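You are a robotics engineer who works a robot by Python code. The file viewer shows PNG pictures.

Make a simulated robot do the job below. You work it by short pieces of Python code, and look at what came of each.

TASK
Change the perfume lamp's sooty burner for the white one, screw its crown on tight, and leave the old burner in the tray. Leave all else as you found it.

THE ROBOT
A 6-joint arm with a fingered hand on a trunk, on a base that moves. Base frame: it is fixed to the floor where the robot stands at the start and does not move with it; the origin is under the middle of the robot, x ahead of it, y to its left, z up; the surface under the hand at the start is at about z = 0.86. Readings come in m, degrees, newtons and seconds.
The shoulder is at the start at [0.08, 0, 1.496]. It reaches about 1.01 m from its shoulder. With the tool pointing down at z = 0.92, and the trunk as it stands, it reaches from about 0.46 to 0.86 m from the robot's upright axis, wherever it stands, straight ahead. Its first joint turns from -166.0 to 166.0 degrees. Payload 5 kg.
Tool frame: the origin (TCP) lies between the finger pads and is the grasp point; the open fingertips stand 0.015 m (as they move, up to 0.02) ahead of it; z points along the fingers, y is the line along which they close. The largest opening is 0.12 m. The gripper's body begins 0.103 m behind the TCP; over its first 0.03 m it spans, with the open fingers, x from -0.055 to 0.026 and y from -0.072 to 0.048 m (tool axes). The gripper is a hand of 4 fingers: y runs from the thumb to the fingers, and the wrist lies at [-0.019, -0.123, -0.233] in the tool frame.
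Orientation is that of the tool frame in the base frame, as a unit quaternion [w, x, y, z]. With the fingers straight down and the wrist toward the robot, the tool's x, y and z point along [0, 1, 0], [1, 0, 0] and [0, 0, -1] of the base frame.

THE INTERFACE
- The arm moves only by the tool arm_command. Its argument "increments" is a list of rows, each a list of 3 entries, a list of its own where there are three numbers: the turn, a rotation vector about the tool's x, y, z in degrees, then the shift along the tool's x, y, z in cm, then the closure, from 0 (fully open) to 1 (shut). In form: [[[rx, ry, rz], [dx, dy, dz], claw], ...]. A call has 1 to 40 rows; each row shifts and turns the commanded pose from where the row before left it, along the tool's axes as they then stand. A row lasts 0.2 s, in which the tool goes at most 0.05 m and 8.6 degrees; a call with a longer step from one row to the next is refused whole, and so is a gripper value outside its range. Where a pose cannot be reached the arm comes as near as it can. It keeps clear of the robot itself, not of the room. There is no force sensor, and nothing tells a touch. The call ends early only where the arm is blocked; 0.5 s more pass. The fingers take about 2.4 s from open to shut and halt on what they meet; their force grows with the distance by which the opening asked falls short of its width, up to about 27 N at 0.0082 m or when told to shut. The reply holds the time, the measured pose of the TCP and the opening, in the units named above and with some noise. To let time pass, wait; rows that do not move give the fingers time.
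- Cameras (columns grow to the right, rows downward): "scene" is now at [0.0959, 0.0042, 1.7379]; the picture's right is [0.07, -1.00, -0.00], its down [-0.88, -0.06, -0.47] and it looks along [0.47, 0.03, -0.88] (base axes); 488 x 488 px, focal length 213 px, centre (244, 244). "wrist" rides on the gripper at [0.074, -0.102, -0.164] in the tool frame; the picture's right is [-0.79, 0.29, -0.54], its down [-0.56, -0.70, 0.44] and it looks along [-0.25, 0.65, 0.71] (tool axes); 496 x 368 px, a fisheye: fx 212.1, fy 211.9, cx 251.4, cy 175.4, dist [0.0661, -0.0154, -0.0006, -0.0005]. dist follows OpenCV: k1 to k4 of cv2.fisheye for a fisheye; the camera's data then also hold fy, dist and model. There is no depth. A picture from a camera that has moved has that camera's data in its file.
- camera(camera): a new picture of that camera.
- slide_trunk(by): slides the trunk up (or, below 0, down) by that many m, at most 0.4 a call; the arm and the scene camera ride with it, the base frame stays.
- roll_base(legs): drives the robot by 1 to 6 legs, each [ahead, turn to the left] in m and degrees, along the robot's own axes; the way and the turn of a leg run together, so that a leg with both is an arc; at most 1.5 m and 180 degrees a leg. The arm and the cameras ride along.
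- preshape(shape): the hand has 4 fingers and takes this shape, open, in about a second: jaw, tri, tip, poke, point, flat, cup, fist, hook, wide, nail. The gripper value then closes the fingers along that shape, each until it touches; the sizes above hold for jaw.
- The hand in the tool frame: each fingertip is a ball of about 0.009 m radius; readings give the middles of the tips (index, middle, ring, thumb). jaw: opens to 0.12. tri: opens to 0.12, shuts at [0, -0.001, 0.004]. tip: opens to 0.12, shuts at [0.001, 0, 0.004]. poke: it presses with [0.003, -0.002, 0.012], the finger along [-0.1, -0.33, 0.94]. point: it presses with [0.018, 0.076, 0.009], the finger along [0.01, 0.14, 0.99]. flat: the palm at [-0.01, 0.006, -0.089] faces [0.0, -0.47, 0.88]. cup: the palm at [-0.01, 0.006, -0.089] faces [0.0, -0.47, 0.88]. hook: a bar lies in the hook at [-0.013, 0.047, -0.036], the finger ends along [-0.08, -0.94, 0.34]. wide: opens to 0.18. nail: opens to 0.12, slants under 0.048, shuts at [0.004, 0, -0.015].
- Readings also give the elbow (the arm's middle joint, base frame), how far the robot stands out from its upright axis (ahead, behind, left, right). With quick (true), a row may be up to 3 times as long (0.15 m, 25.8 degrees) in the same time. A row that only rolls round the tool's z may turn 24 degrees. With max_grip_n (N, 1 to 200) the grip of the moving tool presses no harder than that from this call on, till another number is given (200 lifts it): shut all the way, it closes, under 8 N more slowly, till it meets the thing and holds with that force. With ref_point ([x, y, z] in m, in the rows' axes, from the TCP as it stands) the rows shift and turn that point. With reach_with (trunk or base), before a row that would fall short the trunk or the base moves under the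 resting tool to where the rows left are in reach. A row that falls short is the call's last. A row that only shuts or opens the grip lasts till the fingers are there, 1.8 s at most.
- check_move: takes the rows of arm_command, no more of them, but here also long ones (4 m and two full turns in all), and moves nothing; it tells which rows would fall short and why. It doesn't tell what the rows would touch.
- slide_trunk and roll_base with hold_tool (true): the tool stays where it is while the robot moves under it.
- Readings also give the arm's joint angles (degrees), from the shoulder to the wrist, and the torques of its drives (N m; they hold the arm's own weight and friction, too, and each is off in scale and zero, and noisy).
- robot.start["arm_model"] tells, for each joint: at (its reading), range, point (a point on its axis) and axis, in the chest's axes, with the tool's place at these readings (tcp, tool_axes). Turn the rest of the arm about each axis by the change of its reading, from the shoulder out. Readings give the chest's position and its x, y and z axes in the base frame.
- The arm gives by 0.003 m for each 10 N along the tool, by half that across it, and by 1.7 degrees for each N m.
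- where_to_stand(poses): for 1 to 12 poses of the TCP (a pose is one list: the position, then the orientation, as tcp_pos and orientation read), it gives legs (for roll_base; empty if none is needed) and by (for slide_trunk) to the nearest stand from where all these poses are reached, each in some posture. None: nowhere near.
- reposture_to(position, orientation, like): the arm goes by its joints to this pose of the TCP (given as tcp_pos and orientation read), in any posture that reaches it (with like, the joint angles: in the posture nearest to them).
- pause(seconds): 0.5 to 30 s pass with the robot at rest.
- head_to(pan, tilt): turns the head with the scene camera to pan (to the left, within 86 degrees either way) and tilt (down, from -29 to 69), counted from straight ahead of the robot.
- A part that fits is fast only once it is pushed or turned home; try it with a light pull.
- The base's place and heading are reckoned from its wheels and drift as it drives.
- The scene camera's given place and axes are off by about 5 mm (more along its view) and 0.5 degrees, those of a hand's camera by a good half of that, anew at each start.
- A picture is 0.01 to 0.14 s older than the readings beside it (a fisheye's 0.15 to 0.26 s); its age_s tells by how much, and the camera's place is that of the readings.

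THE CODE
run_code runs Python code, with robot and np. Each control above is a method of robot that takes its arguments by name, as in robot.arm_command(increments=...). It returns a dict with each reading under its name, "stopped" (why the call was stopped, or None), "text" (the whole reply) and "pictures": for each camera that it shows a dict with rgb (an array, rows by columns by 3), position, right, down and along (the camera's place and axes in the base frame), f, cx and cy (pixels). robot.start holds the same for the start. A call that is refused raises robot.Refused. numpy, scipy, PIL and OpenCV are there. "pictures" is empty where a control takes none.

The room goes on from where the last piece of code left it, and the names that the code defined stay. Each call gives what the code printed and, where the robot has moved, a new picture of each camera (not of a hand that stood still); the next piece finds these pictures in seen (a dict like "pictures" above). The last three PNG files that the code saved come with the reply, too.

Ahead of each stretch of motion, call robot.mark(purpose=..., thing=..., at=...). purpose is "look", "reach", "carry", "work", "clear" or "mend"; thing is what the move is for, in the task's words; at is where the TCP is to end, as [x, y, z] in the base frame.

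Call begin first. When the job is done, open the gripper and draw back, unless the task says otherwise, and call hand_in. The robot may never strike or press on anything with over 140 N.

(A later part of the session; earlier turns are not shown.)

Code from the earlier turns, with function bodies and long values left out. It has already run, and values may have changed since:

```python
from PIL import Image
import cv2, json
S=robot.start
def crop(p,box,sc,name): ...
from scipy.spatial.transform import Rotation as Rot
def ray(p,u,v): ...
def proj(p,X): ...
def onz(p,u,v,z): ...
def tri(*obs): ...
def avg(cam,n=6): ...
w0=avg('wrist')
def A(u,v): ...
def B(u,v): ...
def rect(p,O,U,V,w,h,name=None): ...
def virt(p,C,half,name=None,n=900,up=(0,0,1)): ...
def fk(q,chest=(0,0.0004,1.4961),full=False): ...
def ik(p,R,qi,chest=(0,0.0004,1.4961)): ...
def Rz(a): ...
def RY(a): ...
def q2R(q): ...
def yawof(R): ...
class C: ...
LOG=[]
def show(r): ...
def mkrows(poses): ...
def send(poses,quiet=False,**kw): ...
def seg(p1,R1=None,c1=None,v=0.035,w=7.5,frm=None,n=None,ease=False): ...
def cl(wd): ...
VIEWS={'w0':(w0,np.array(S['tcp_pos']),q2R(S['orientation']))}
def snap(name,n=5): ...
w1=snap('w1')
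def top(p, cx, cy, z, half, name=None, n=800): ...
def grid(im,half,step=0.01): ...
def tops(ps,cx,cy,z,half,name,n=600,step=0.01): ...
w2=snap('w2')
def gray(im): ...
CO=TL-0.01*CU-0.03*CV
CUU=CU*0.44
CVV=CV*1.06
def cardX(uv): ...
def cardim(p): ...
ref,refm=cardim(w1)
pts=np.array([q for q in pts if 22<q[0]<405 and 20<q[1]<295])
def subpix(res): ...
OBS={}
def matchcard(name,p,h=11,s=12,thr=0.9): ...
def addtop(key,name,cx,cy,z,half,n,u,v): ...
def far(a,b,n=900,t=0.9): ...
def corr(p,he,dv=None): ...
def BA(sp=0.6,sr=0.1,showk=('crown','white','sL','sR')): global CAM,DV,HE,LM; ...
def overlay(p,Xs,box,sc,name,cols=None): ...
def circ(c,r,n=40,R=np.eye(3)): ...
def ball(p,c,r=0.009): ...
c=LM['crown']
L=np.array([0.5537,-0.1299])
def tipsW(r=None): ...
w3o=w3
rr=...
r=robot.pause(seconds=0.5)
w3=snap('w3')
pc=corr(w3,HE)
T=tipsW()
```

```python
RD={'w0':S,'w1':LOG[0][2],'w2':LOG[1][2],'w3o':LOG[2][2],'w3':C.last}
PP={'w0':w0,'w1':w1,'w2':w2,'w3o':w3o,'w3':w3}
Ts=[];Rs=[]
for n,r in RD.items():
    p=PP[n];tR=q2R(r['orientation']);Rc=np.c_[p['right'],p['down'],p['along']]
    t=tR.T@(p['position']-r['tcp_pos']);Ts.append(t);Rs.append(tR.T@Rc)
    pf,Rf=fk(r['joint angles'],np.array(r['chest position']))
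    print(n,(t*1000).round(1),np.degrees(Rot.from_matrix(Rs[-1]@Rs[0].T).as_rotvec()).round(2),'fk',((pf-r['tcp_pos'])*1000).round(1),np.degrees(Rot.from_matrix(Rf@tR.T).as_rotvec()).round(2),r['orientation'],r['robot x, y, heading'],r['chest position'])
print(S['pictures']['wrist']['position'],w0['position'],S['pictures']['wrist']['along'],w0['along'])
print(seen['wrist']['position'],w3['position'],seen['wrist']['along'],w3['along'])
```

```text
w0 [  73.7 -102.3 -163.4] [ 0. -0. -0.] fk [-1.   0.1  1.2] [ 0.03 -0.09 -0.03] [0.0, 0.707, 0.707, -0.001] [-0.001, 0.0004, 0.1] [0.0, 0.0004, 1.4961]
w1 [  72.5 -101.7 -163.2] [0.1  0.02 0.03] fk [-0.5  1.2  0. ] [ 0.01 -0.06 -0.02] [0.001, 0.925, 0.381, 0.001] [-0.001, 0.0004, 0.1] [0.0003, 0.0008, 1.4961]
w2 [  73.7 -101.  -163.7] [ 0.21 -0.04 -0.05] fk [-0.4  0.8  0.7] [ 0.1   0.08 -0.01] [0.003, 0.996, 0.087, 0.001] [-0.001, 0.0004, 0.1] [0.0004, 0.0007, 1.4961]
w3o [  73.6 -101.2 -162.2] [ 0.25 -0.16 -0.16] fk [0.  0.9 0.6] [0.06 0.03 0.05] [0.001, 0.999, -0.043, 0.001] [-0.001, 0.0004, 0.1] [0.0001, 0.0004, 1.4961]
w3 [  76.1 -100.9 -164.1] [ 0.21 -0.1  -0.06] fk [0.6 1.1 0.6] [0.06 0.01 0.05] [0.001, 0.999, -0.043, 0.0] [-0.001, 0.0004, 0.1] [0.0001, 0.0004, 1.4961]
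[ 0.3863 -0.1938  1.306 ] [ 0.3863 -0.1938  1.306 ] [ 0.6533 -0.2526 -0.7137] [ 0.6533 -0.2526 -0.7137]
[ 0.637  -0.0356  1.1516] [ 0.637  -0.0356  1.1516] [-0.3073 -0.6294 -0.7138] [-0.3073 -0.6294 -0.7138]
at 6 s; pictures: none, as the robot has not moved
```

```python
TC=np.array([0.074,-0.102,-0.164]);RC=Rot.from_matrix(np.array(Rs)).mean().as_matrix()
def toolpose(r,p=None):
    Rl=[q2R(r['orientation']),fk(r['joint angles'],np.array(r['chest position']))[1]]
    if p is not None: Rl.append(np.c_[p['right'],p['down'],p['along']]@RC.T)
    return np.array(r['tcp_pos']),Rot.from_matrix(np.array(Rl)).mean().as_matrix()
def renom(p,r):
    tp,tR=toolpose(r,p);Rc=tR@RC;q=dict(p);q.update(position=tp+tR@TC,right=Rc[:,0],down=Rc[:,1],along=Rc[:,2],tp=tp,tR=tR);return q
addtop('sL','w3',0.5577,-0.0641,0.871,0.02,400,261,93);addtop('white','w3',0.606,-0.308,0.96,0.04,400,188,103)
OBS['crown']['w3']=proj(pc,[L[0]+0.04-0.08*395/799,L[1]+0.04-0.08*418/799,1.002])[0]
for n in('w0','w1','w2','w3'): VIEWS[n]=(renom(PP[n],RD[n]),)+VIEWS[n][1:]
def snap(name,n=4):
    ps=[robot.camera(camera='wrist')['pictures']['wrist'] for i in range(n)]
    p=dict(ps[-1]); p['rgb']=np.mean([q['rgb'].astype(float) for q in ps],0).round().astype(np.uint8)
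    p=renom(p,C.last);VIEWS[name]=(p,C.p.copy(),C.R.copy());return p
BA(0.5,0.08)
```

```text
HE [ 2.86  1.79  0.96 -0.1   0.31  0.13] sd [2.01 1.79 2.41 0.2  0.19 0.24] rms 0.32
w0 [ 0.21 -0.12  0.18  0.03 -0.05 -0.1 ]
w1 [-0.09  0.33 -0.16 -0.02  0.05  0.15]
w2 [-0.45 -0.17  0.19 -0.02  0.07  0.02]
w3 [ 0.34 -0.03 -0.21  0.02 -0.09 -0.08]
crown [ 0.5537 -0.1294  1.0036] [0.8 0.9 3.3] {'w0': [-0.2, -0.2], 'w1': [0.3, 0.1], 'w2': [0.1, -0.3], 'w3': [-0.2, 0.3]}
white [ 0.6177 -0.3202  0.9491] [1.  1.1 3.4] {'w0': [-0.1, 0.0], 'w1': [0.2, -0.5], 'w2': [0.4, 0.2], 'w3': [-0.2, 0.1]}
sL [ 0.5625 -0.0694  0.8694] [1.1 1.1 3.7] {'w0': [0.2, -0.0], 'w1': [-0.1, 0.1], 'w2': [0.2, 0.1], 'w3': [-0.1, -0.1]}
sR [ 0.5475 -0.1882  0.8591] [1.  1.  4.3] {'w0': [-0.3, 0.1], 'w1': [0.1, -0.2]}
at 6 s; pictures: none, as the robot has not moved
```

```python
L=np.array([0.5540,-0.1295])
robot.mark(purpose='work',thing='crown',at=[*L,0.988])
r=send([(np.array([*L,0.987]),C.R,C.c),(np.array([*L,0.987]),C.R,1.0)])
g0=snap('g0')
def turn(a0,a1,z0,z1,c,step=8,xy=None):
    xy=L if xy is None else xy
    n=int(np.ceil(abs(a1-a0)/step-1e-9));return [(np.array([*xy,z0+(z1-z0)*t]),RY(a0+(a1-a0)*t),c) for t in np.arange(1,n+1)/n]
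r=send(turn(-95,-65,0.987,0.9873,1.0,6))
g1=snap('g1')
def side(ps,box,sc,name):
    Image.fromarray(np.hstack([overlay(p,[],box,sc,None) for p in ps])).save(name)
side([g0,g1],(150,150,310,310),5,'a.png')
```

```text
t 8.2 stop None p [ 0.5529 -0.1297  0.9875] dp mm [-1.1 -0.2  0.5] yaw -94.9 dR [-0.23 -0.1   0.07] w 0.0281
   q [0.6, 14.6, 0.0, 100.5, -40.6, -112.2, 77.4] tq [-1.34, 19.04, -0.97, 9.28, -1.0, 0.16, 0.02] chest 1.4961
   tips [[0.011, 0.023, 0.0044], [-0.0123, 0.0224, 0.0043], [-0.0323, -0.0083, -0.0703], [0.0005, -0.0259, 0.0038]]
t 9.6 stop None p [ 0.5525 -0.1298  0.988 ] dp mm [-1.5 -0.3  0.7] yaw -64.8 dR [-0.3   0.29  0.18] w 0.0282
   q [3.6, 6.8, 0.0, 111.1, -32.3, -96.9, 51.1] tq [-0.91, 16.82, -0.83, 10.78, -1.03, 1.32, 0.08] chest 1.4961
   tips [[0.011, 0.023, 0.0044], [-0.0117, 0.0212, 0.0044], [-0.0326, -0.0043, -0.0776], [0.001, -0.0261, 0.0029]]
at 10 s; pictures: scene, wrist, a.png
```

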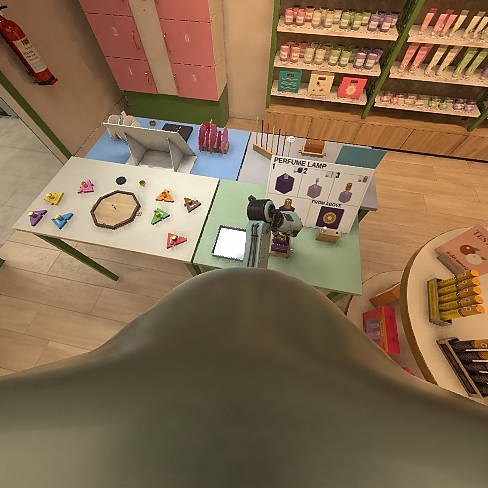

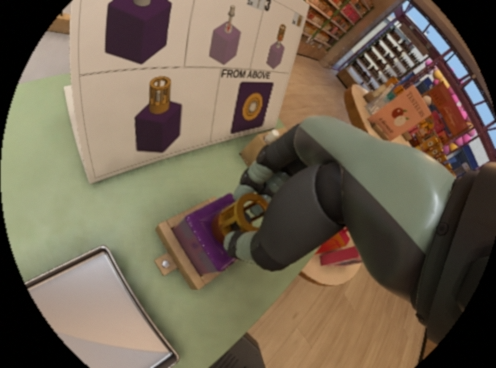

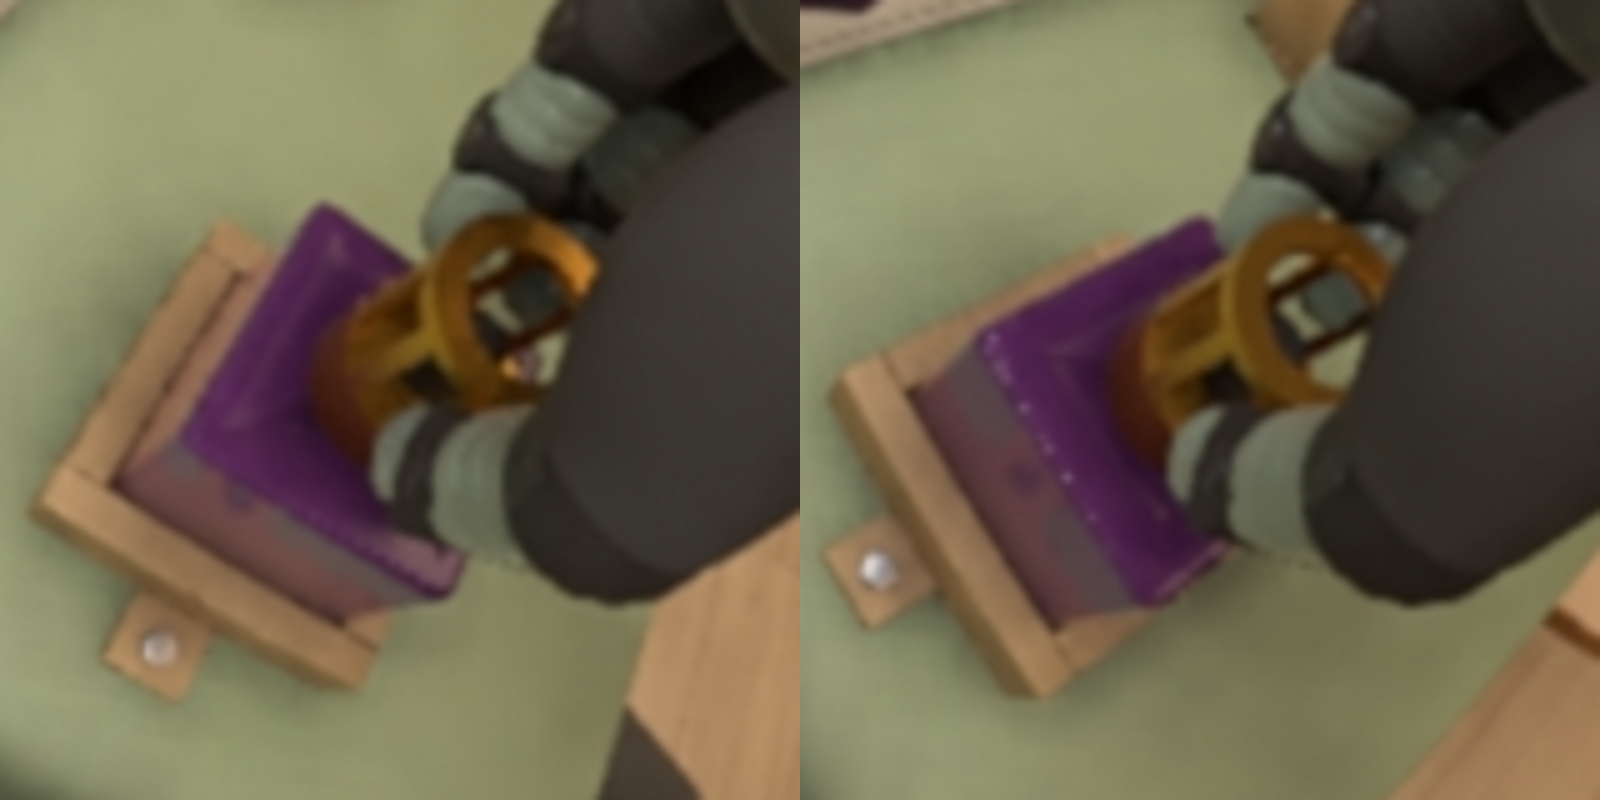

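```python
r=send(turn(-65,70,0.9873,0.9885,1.0,8))
g2=snap('g2');print(matchcard('g2',g2),matchcard('g1',g1),matchcard('g0',g0))
side([g1,g2],(150,150,310,310),5,'a.png')
```

```text
t 13.4 stop None p [ 0.5535 -0.1305  0.9899] dp mm [-0.5 -1.   1.4] yaw 70.1 dR [-0.04 -0.23  0.08] w 0.0256
   q [29.4, 21.4, 0.0, 90.6, 40.3, -112.9, -83.6] tq [-2.47, 22.4, -1.07, 9.21, 1.79, 0.12, 0.18] chest 1.4961
   tips [[0.0125, 0.0228, 0.0057], [-0.0114, 0.0208, 0.0039], [-0.0326, -0.0043, -0.0776], [0.001, -0.0261, 0.0029]]
7 13 25
at 13 s; pictures: scene, wrist, a.png
```

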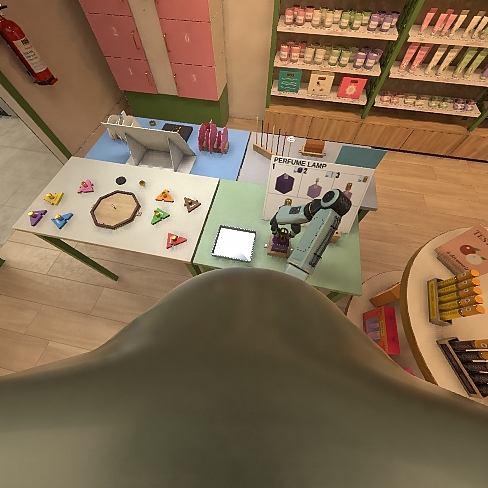

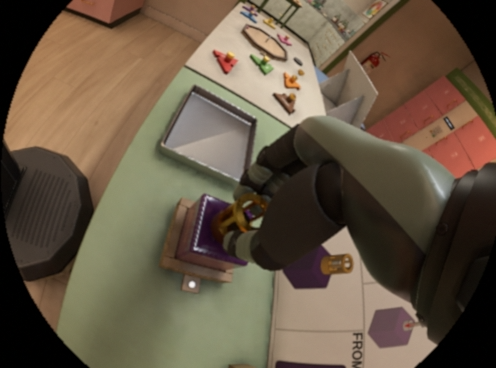

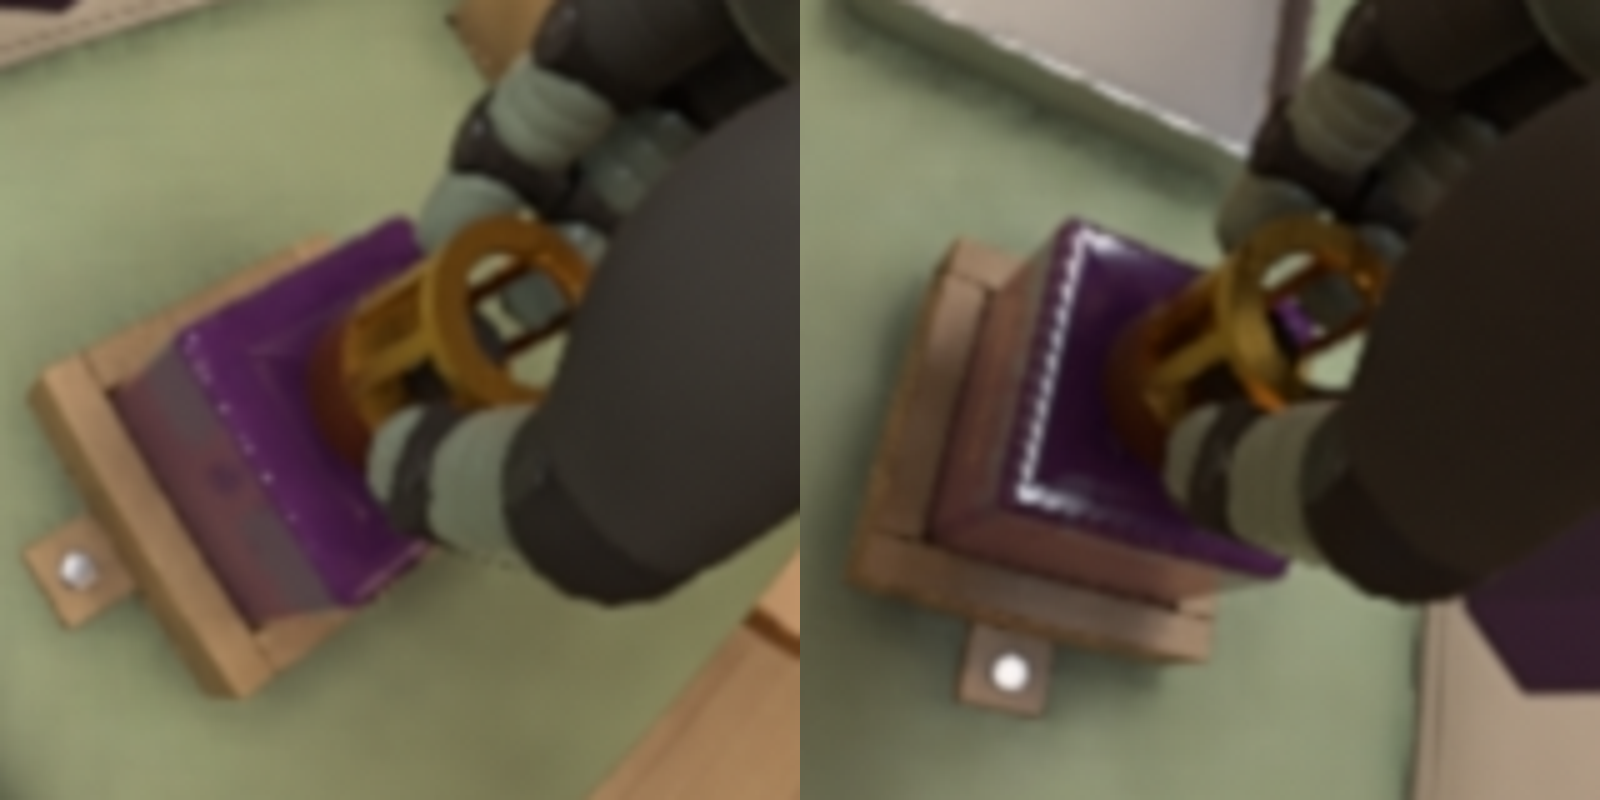

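```python
r=send([(np.array([*L,0.9905]),C.R,1.0),(np.array([*L,0.9925]),C.R,1.0),(np.array([*L,0.9925]),C.R,1.0)])
g3=snap('g3')
side([g2,g3],(150,150,310,310),5,'a.png')
def shift(pa,pb,u,v,h=7,s=5,sc=4):
    a=cv2.resize(pa['rgb'],None,fx=sc,fy=sc,interpolation=cv2.INTER_CUBIC).astype(np.float32);b=cv2.resize(pb['rgb'],None,fx=sc,fy=sc,interpolation=cv2.INTER_CUBIC).astype(np.float32)
    U,V,H,Sx=int(u*sc),int(v*sc),h*sc,s*sc
    o=subpix(cv2.matchTemplate(b[V-H-Sx:V+H+Sx+1,U-H-Sx:U+H+Sx+1],a[V-H:V+H+1,U-H:U+H+1],cv2.TM_CCOEFF_NORMED))
    return None if o is None else (round((o[0]-Sx)/sc,2),round((o[1]-Sx)/sc,2),round(o[2],3))
for nm,(u,v) in dict(screw=(192,284),socket=(181,200),bottle1=(205,196),bottle2=(195,249),crown=(236,218)).items(): print(nm,shift(g2,g3,u,v))
```

```text
t 14.1 stop None p [ 0.5529 -0.1293  0.9894] dp mm [-1.1  0.2 -3.1] yaw 70.0 dR [-0.02 -0.11 -0.04] w 0.025
   q [29.2, 21.4, 0.0, 90.9, 40.2, -113.0, -83.2] tq [-1.66, 25.04, -0.8, 11.39, 2.11, 0.15, 0.21] chest 1.4953
   tips [[0.0125, 0.0228, 0.0057], [-0.0117, 0.0208, 0.0048], [-0.0326, -0.0043, -0.0776], [0.001, -0.0261, 0.0029]]
screw (np.float32(-0.37), np.float32(0.62), 0.992)
socket (np.float32(0.19), np.float32(0.66), 0.989)
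bottle1 (np.float32(0.17), np.float32(0.37), 0.966)
bottle2 (np.float32(-0.01), np.float32(0.13), 0.877)
crown (np.float32(-0.21), np.float32(0.17), 0.992)
at 14 s; pictures: scene, wrist, a.png
```

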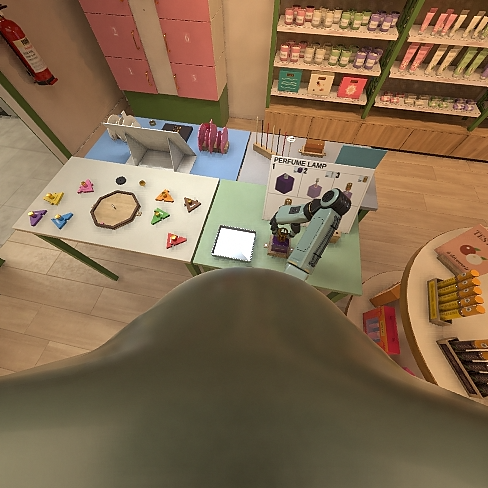

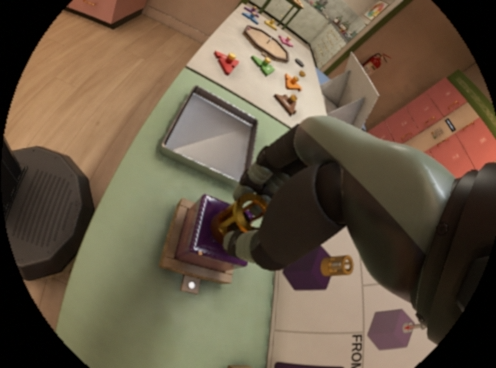

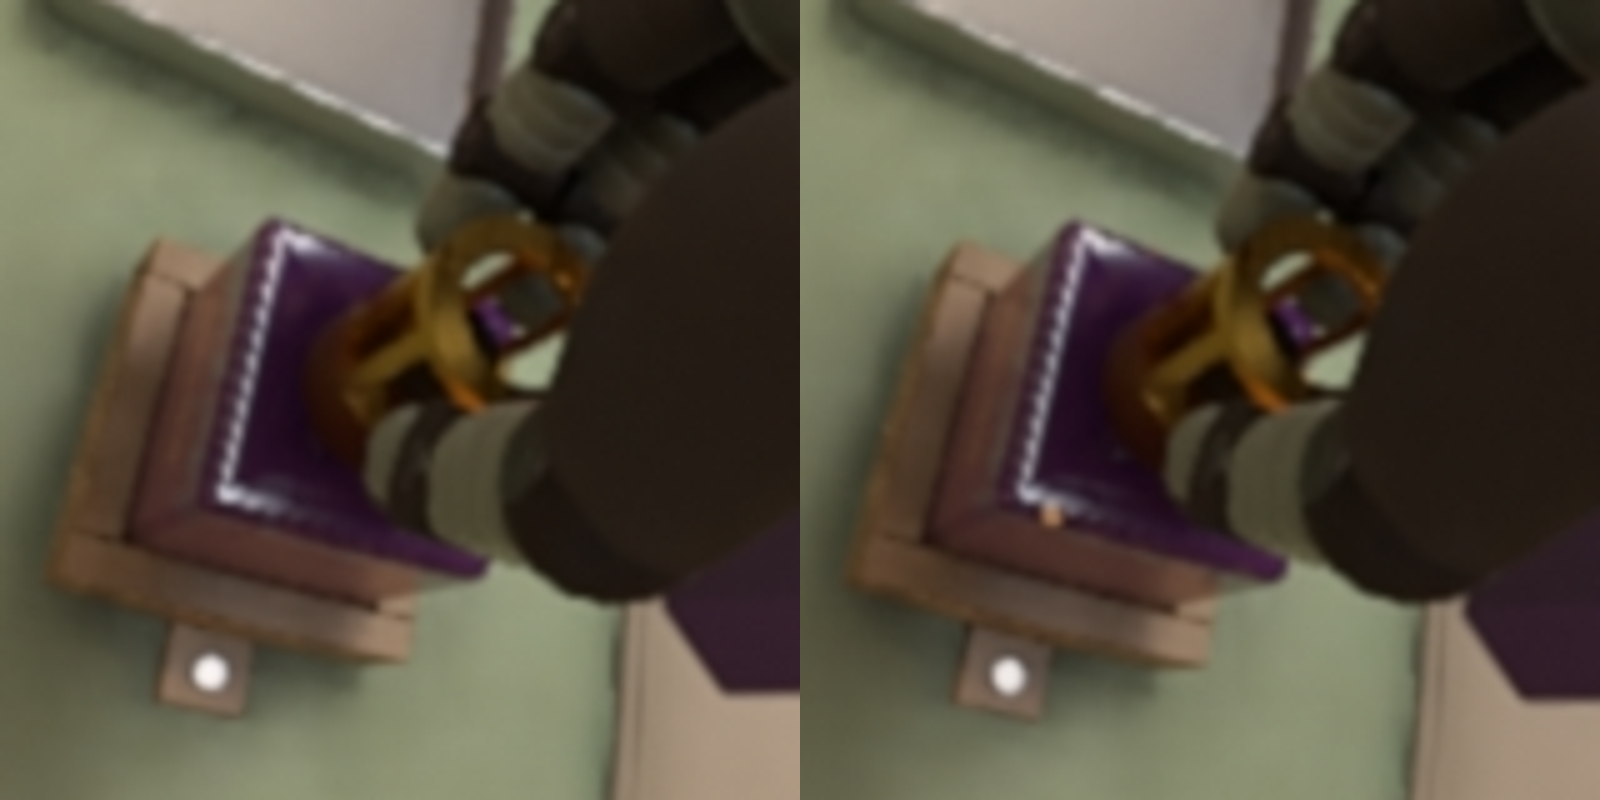

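```python
r=send([(np.array([*L,0.9885]),C.R,1.0),(np.array([*L,0.9885]),C.R,cl(0.058))])
h0=snap('h0')
r=send(turn(70,-95,0.9885,0.9885,cl(0.058),21))
h1=snap('h1')
r=send([(C.p,C.R,1.0)])
h2=snap('h2')
side([h0,h1,h2],(170,150,300,290),4,'a.png')
tops([corr(h0,HE),corr(h1,HE)],0.5537,-0.1294,1.005,0.03,'b.png',n=700,step=0.005)
```

```text
t 15.8 stop None p [ 0.5531 -0.1296  0.9889] dp mm [-0.9 -0.1  0.4] yaw 70.0 dR [-0.04 -0.23 -0.04] w 0.0568
   q [29.2, 21.5, 0.0, 90.6, 40.2, -112.8, -83.4] tq [-1.42, 21.07, -0.96, 9.27, 1.22, 0.13, 0.07] chest 1.4961
   tips [[0.0119, 0.038, 0.0055], [-0.011, 0.038, 0.0049], [-0.033, -0.0091, -0.0661], [0.0004, -0.0399, 0.0027]]
t 18.4 stop None p [ 0.5518 -0.1298  0.9906] dp mm [-2.2 -0.3  2.1] yaw -95.0 dR [ 0.1  -0.23 -0.04] w 0.0577
   q [0.7, 14.7, 0.0, 100.9, -40.4, -112.6, 77.3] tq [-1.05, 19.31, -1.04, 9.09, -0.98, 0.4, 0.07] chest 1.4957
   tips [[0.0119, 0.038, 0.0055], [-0.011, 0.038, 0.0049], [-0.033, -0.0091, -0.0661], [0.0, -0.0386, 0.0028]]
t 20.2 stop None p [ 0.5517 -0.1296  0.9897] dp mm [-2.3 -0.1  1.2] yaw -95.0 dR [ 0.23 -0.01 -0.04] w 0.0279
   q [0.8, 14.7, 0.0, 100.8, -40.4, -112.6, 77.1] tq [-2.11, 20.42, -1.12, 9.58, -0.68, 0.8, 0.17] chest 1.4965
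   tips [[0.0127, 0.0224, 0.0051], [-0.0127, 0.0227, 0.004], [-0.0327, -0.0073, -0.07], [-0.0004, -0.0225, 0.0035]]
at 20 s; pictures: scene, wrist, a.png, b.png
```

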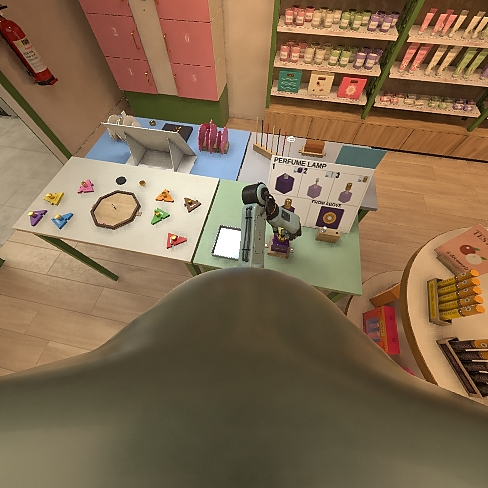

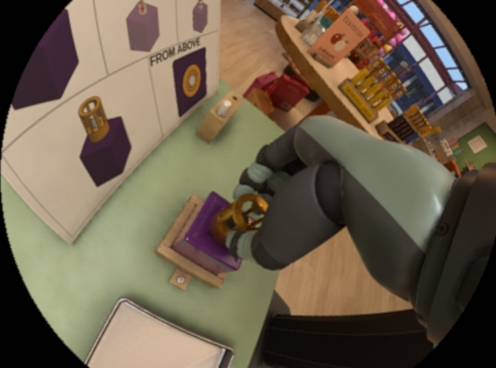

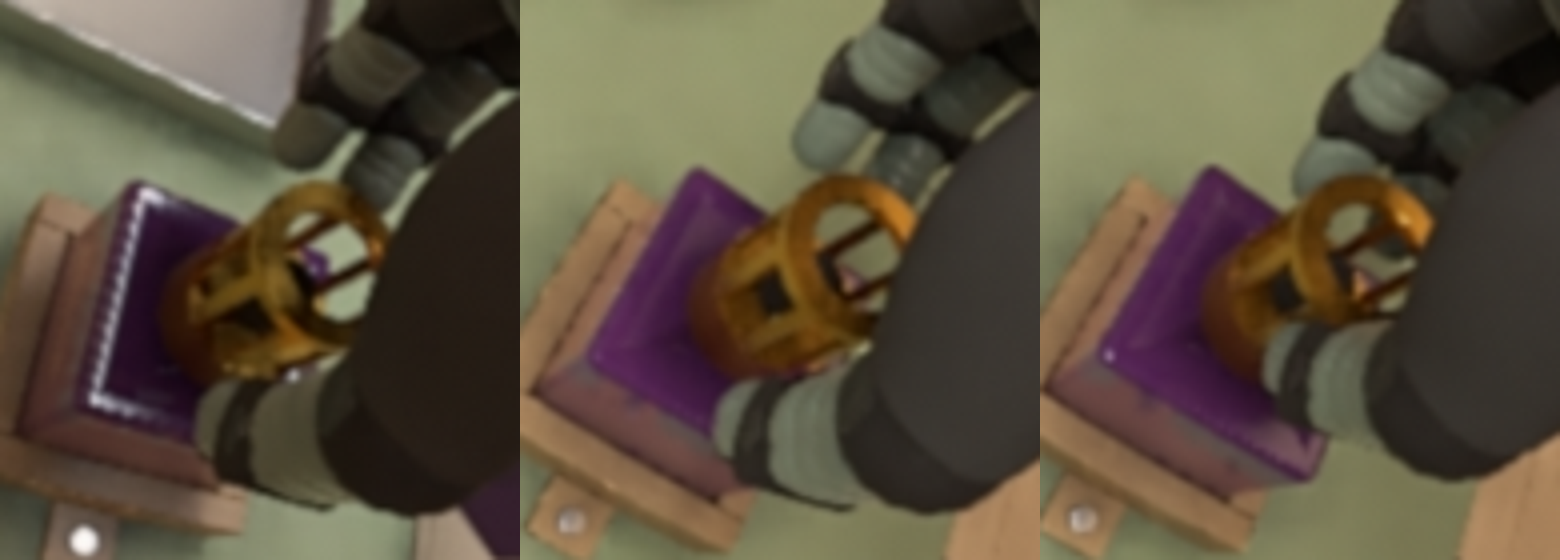

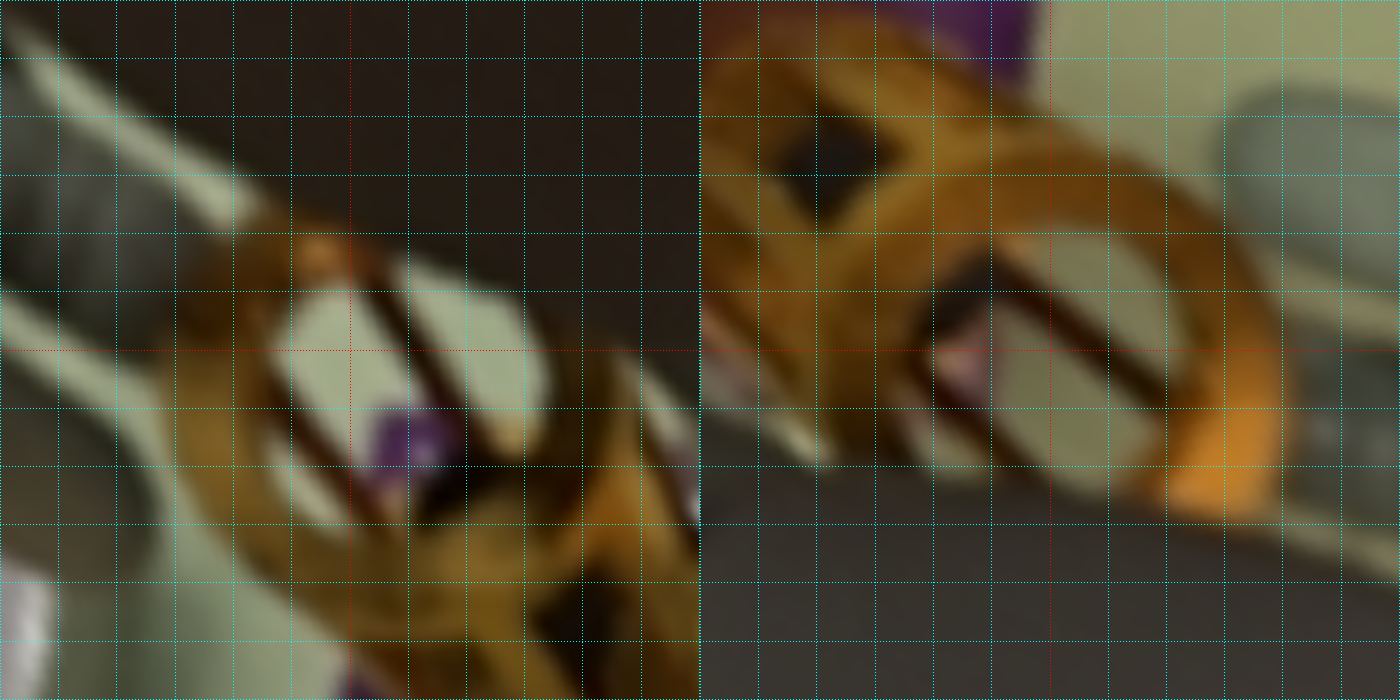

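```python
for n in('g0','g1','g2'):
    for o in OBS.values(): o.pop(n,None)
print([matchcard(n,VIEWS[n][0],thr=0.85,s=16) for n in('g0','g1','g2','h0','h2')])
ps=[corr(VIEWS[n][0],HE) for n in('w0','w1','g1','h0','h2')]
Image.fromarray(np.vstack([np.hstack([grid(top(p,cx,cy,0.866,0.02,n=300),0.02,0.005) for p in ps]) for cx,cy in((0.5625,-0.0694),(0.5475,-0.1882))])).save('a.png')
Image.fromarray(np.vstack([np.hstack([top(p,0.555,-0.129,0.888,0.07,n=500) for p in pp]) for pp in(ps[:3],ps[2:])])).save('b.png')
Image.fromarray(np.hstack([cardim(VIEWS['h0'][0])[0],ref]).astype(np.uint8)).resize((1760,640)).save('c.png')
```

```text
[25, 20, 7, 6, 25]
at 20 s; pictures: a.png, b.png, c.png
```

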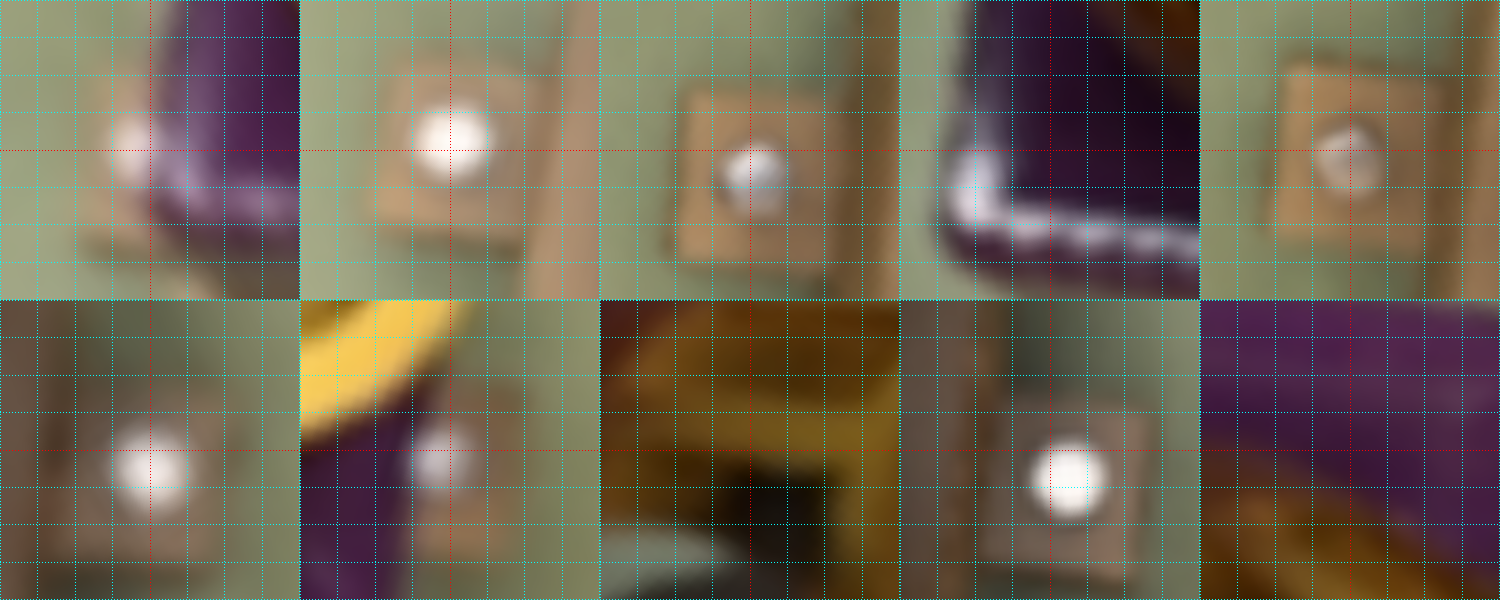

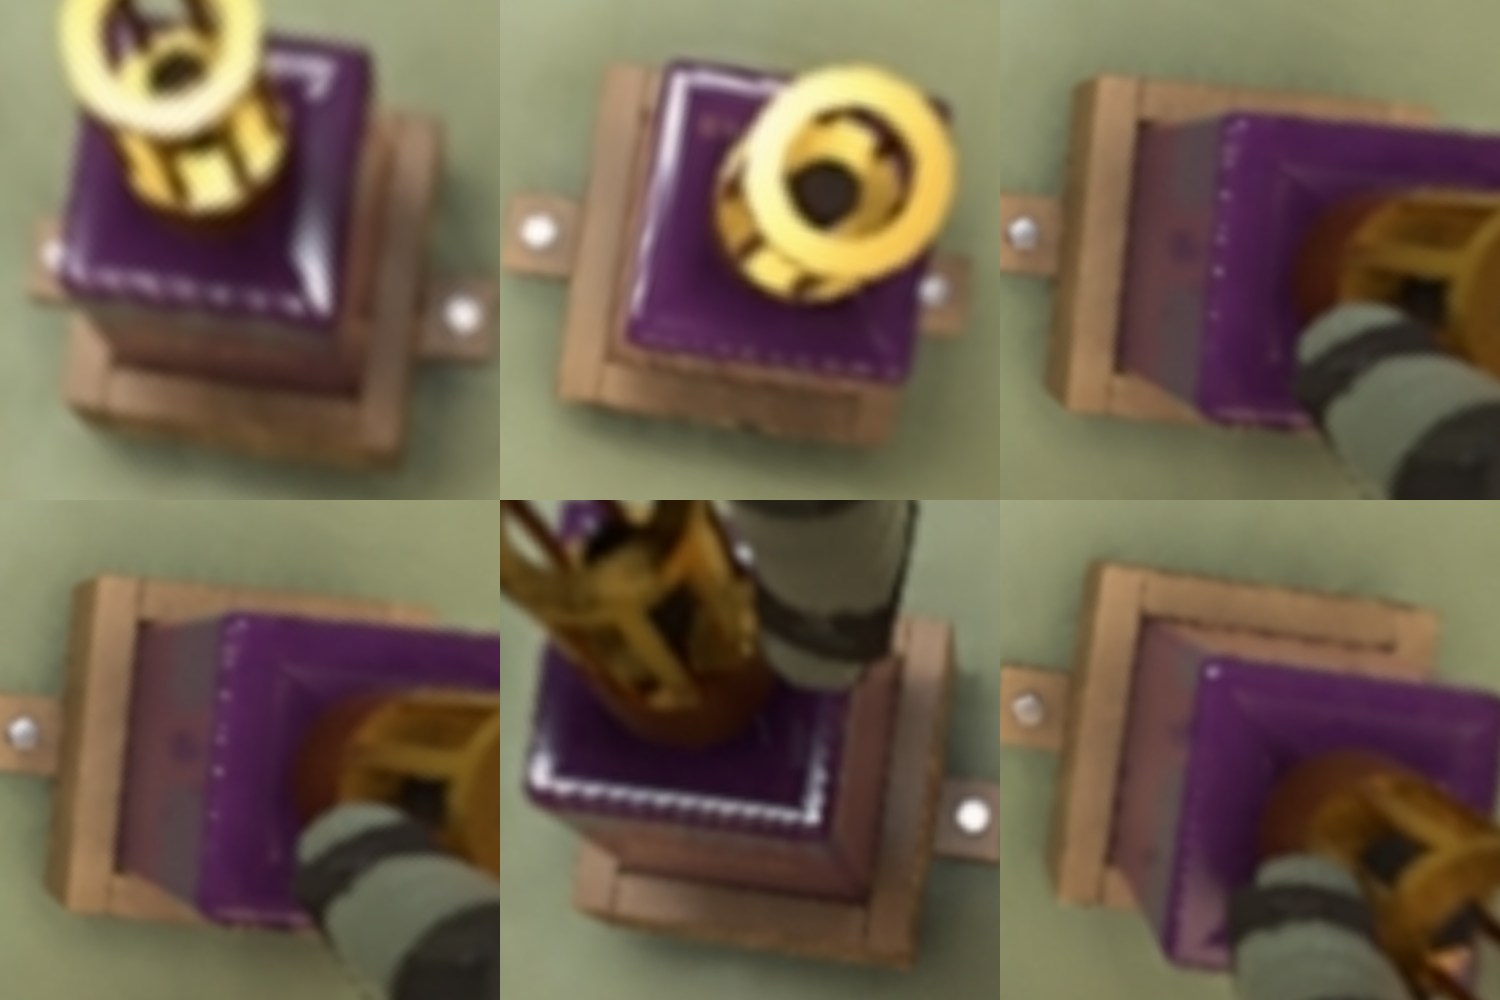

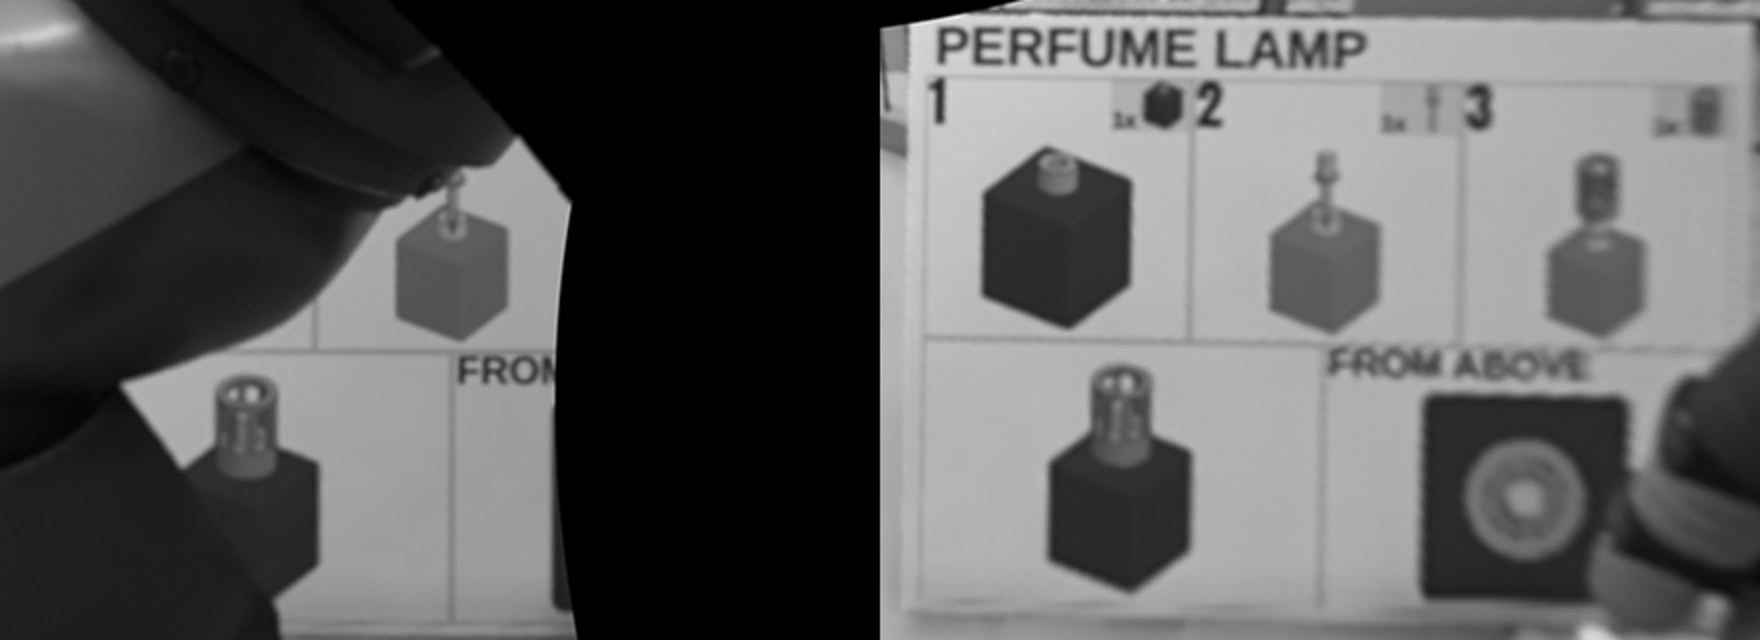

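```python
def addt(key,name,p,cx,cy,z,half,n,u,v):
    X=np.array([cx+half-2*half*v/(n-1),cy+half-2*half*u/(n-1),z]);OBS.setdefault(key,{})[name]=proj(p,X)[0]
addt('sR','h0',ps[3],0.5475,-0.1882,0.866,0.02,300,169,180);addt('sL','h2',ps[4],0.5625,-0.0694,0.866,0.02,300,150,162)
OBS['sL'].pop('w0');OBS['sR'].pop('w1')
for n in('g1','g2'):
    for o in OBS.values(): o.pop(n,None)
LOOSE={'w1':3,'w2':3}
import inspect
def BA(sp=0.5,sr=0.08,showk=('crown','white','sL','sR'),verbose=True):
    global HE,DV,LM,CAM
    keys=[k for k,o in OBS.items() if len(o)>=2];names=[n for n in VIEWS if any(n in OBS[k] for k in keys)]
    X0=np.array([tri(*[(VIEWS[n][0],*uv) for n,uv in OBS[k].items()])[0] for k in keys])
    isc=np.array([k[0]=='c' and k[1].isdigit() for k in keys])
    for i,k in enumerate(keys):
        if isc[i]: X0[i]=cardX(pts[int(k[1:])])[0]
    per={n:([i for i,k in enumerate(keys) if n in OBS[k]],np.array([OBS[k][n] for k in keys if n in OBS[k]])) for n in names}
    nv=len(names);wt=np.where(isc,0.4,0.25);pr=np.array([np.array([sp]*3+[sr]*3)*LOOSE.get(n,1) for n in names])
    CN=np.cross(CUU,CVV);CN/=np.linalg.norm(CN);cu=CUU/np.linalg.norm(CUU);cv=CVV/np.linalg.norm(CVV);npar=6+6*nv+3;ci=np.where(isc)[0]
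    def f(x):
        he=x[:6];dv=x[6:6+6*nv].reshape(nv,6);pl=x[npar-3:npar];X=x[npar:].reshape(-1,3)/1000
        r=[he[:3]/3,he[3:]/0.35,(dv/pr).ravel(),pl/100]
        for j,n in enumerate(names):
            ii,uv=per[n];e=(proj(corr(VIEWS[n][0],he,dv[j]),X[ii])-uv)/wt[ii,None]
            r.append((e/(1+(e**2).sum(1,keepdims=True)/4)**0.35).ravel())
        D=X[ci]-CO;r.append((D@CN*1000-pl[0]-pl[1]*(D@cu)-pl[2]*(D@cv))/0.3)
        return np.concatenate(r)
    x=np.r_[np.zeros(npar),X0.ravel()*1000]
    rowl=np.r_[np.full(npar,-1),np.concatenate([np.repeat(per[n][0],2) for n in names]),ci].astype(int)
    for it in range(60):
        r0=f(x);J=np.zeros((len(r0),len(x)))
        for a in range(npar):
            y=x.copy();y[a]+=1e-4;J[:,a]=(f(y)-r0)/1e-4
        for a in range(3):
            y=x.copy();y[npar+a::3]+=1e-3;d=(f(y)-r0)/1e-3;rr=np.where(rowl>=0)[0];J[rr,npar+3*rowl[rr]+a]=d[rr]
        H=J.T@J+np.eye(len(x))*1e-5;st=-np.linalg.solve(H,J.T@r0);al=1
        while al>0.01 and (f(x+al*st)**2).sum()>(r0**2).sum(): al/=2
        x=x+al*st
        if np.abs(al*st[:npar]).max()<0.003: break
    sd=np.sqrt(np.diag(np.linalg.inv(H)))
    HE=x[:6];DV=dict(zip(names,x[6:npar-3].reshape(nv,6)));LM=dict(zip(keys,x[npar:].reshape(-1,3)/1000));CAM={n:corr(VIEWS[n][0],HE,DV[n]) for n in names}
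    print('HE',HE.round(2),'sd',sd[:6].round(2),'rms',np.sqrt(np.mean(f(x)**2)).round(2),it)
    if verbose:
        for n in names: print(n,DV[n].round(2))
    for k in showk:
        if k in LM: print(k,LM[k].round(4),sd[npar+3*keys.index(k):][:3].round(1),{n:(proj(CAM[n],LM[k])[0]-uv).round(1).tolist() for n,uv in OBS[k].items()})
BA()
Image.fromarray(np.vstack([np.hstack([top(CAM[n],cx,cy,0.886,0.025,n=300) for n in('w0','w1','w2','w3','h0')]) for cx,cy in((0.6394,0.1533),(0.622,-0.02),(0.4635,0.0),(0.4897,0.1755))])).save('a.png')
```

```text
HE [ 4.6   1.48  2.43  0.05  0.16 -0.11] sd [1.85 1.56 2.24 0.18 0.17 0.19] rms 0.27 29
w0 [-0.09 -0.05 -0.02  0.03  0.03 -0.06]
w1 [-0.86  0.06  0.13 -0.    0.16  0.34]
w2 [-1.04  0.13  0.33 -0.08  0.18  0.11]
w3 [ 0.03  0.2   0.07 -0.04 -0.04 -0.03]
g0 [-0.05  0.1  -0.12  0.04  0.01 -0.01]
h0 [ 0.14  0.13  0.2   0.01 -0.04  0.02]
h2 [ 0.18 -0.39 -0.17 -0.01  0.    0.03]
crown [ 0.5527 -0.1307  1.0053] [0.5 0.4 3.1] {'w0': [-0.1, -0.1], 'w1': [0.1, 0.1], 'w2': [0.0, -0.3], 'w3': [-0.0, 0.1]}
white [ 0.6174 -0.3194  0.9514] [0.9 0.9 3.2] {'w0': [-0.1, 0.0], 'w1': [0.2, -0.4], 'w2': [0.4, 0.3], 'w3': [-0.1, 0.0]}
sL [ 0.5607 -0.0712  0.8709] [0.7 0.6 3.5] {'w1': [-0.1, 0.0], 'w2': [0.0, 0.1], 'w3': [-0.1, -0.1], 'h2': [0.0, -0.1]}
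sR [ 0.5446 -0.1894  0.8697] [ 8.3  0.9 24.7] {'w0': [-0.0, -0.0], 'h0': [-0.0, 0.0]}
at 20 s; pictures: a.png
```

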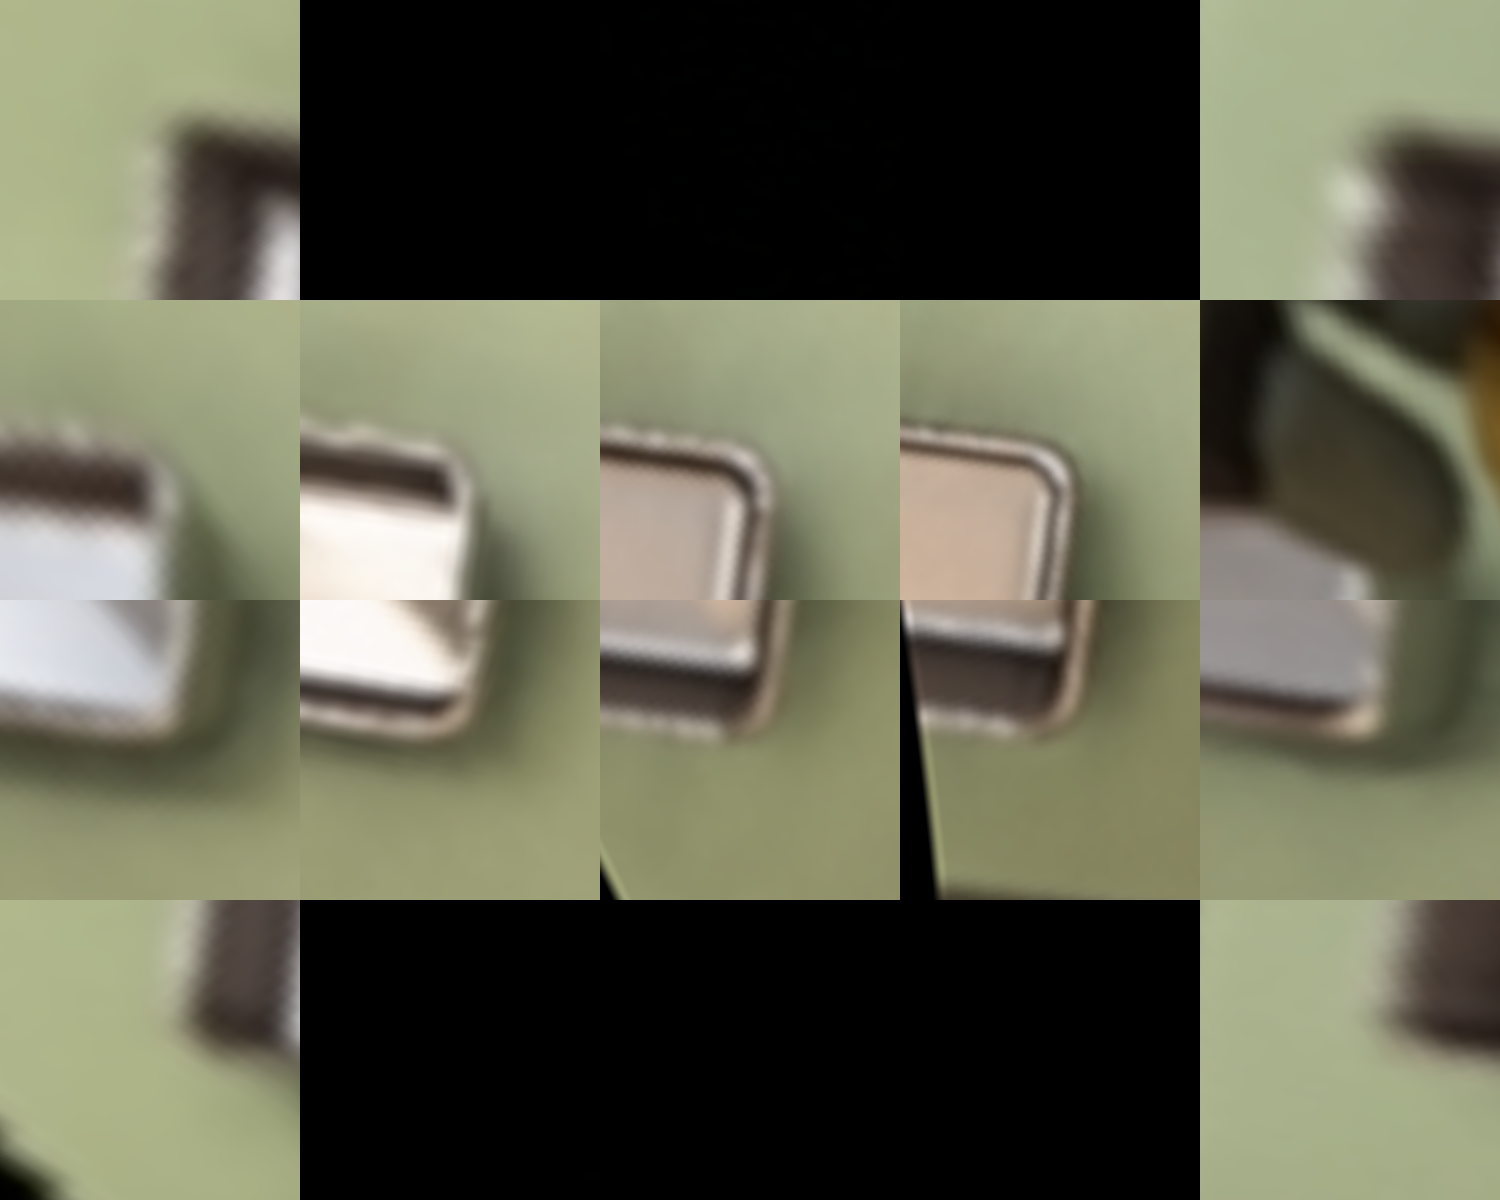

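```python
L=np.array([0.5537,-0.1302])
def hold(n=1,frm=None):
    f=frm or (C.p,C.R,C.c);return [f]*n
ps_=turn(-95,70,0.9885,0.9903,1.0,8)
r=send(ps_+hold(1,ps_[-1]))
g4=snap('g4')
r=send([(np.array([*L,0.9925]),C.R,1.0),(np.array([*L,0.9945]),C.R,1.0),(np.array([*L,0.9945]),C.R,1.0)])
g5=snap('g5')
side([g3,g4,g5],(170,150,300,290),4,'a.png')
for nm,(u,v) in dict(screw=(192,284),socket=(181,200),bottle1=(205,196),bottle2=(195,249),crown=(236,218)).items(): print(nm,shift(g4,g5,u,v))
```

```text
t 25.1 stop None p [ 0.553  -0.1299  0.9916] dp mm [-0.7  0.3  1.3] yaw 70.3 dR [ 0.05 -0.36  0.3 ] w 0.0254
   q [29.3, 21.6, 0.0, 90.7, 40.4, -113.1, -83.5] tq [-1.47, 21.31, -0.98, 9.62, 1.51, -0.39, 0.28] chest 1.4965
   tips [[0.0127, 0.0224, 0.0051], [-0.0122, 0.0212, 0.0043], [-0.0328, -0.0056, -0.0782], [-0.001, -0.0244, 0.0029]]
t 26.1 stop None p [ 0.5534 -0.1311  0.9947] dp mm [-0.3 -0.9  0.2] yaw 70.3 dR [ 0.07 -0.25  0.3 ] w 0.0253
   q [29.4, 21.6, 0.0, 91.1, 40.4, -113.5, -83.1] tq [-1.31, 25.67, -0.88, 10.92, 2.01, -0.01, 0.16] chest 1.4966
   tips [[0.0127, 0.0224, 0.0051], [-0.0122, 0.0212, 0.0043], [-0.0328, -0.0056, -0.0782], [-0.001, -0.0244, 0.0029]]
screw (np.float32(0.46), np.float32(-0.02), 0.995)
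socket (np.float32(0.35), np.float32(0.87), 0.988)
bottle1 (np.float32(-0.02), np.float32(0.79), 0.963)
bottle2 (np.float32(0.22), np.float32(0.48), 0.935)
crown (np.float32(-0.61), np.float32(-0.16), 0.981)
at 26 s; pictures: scene, wrist, a.png
```

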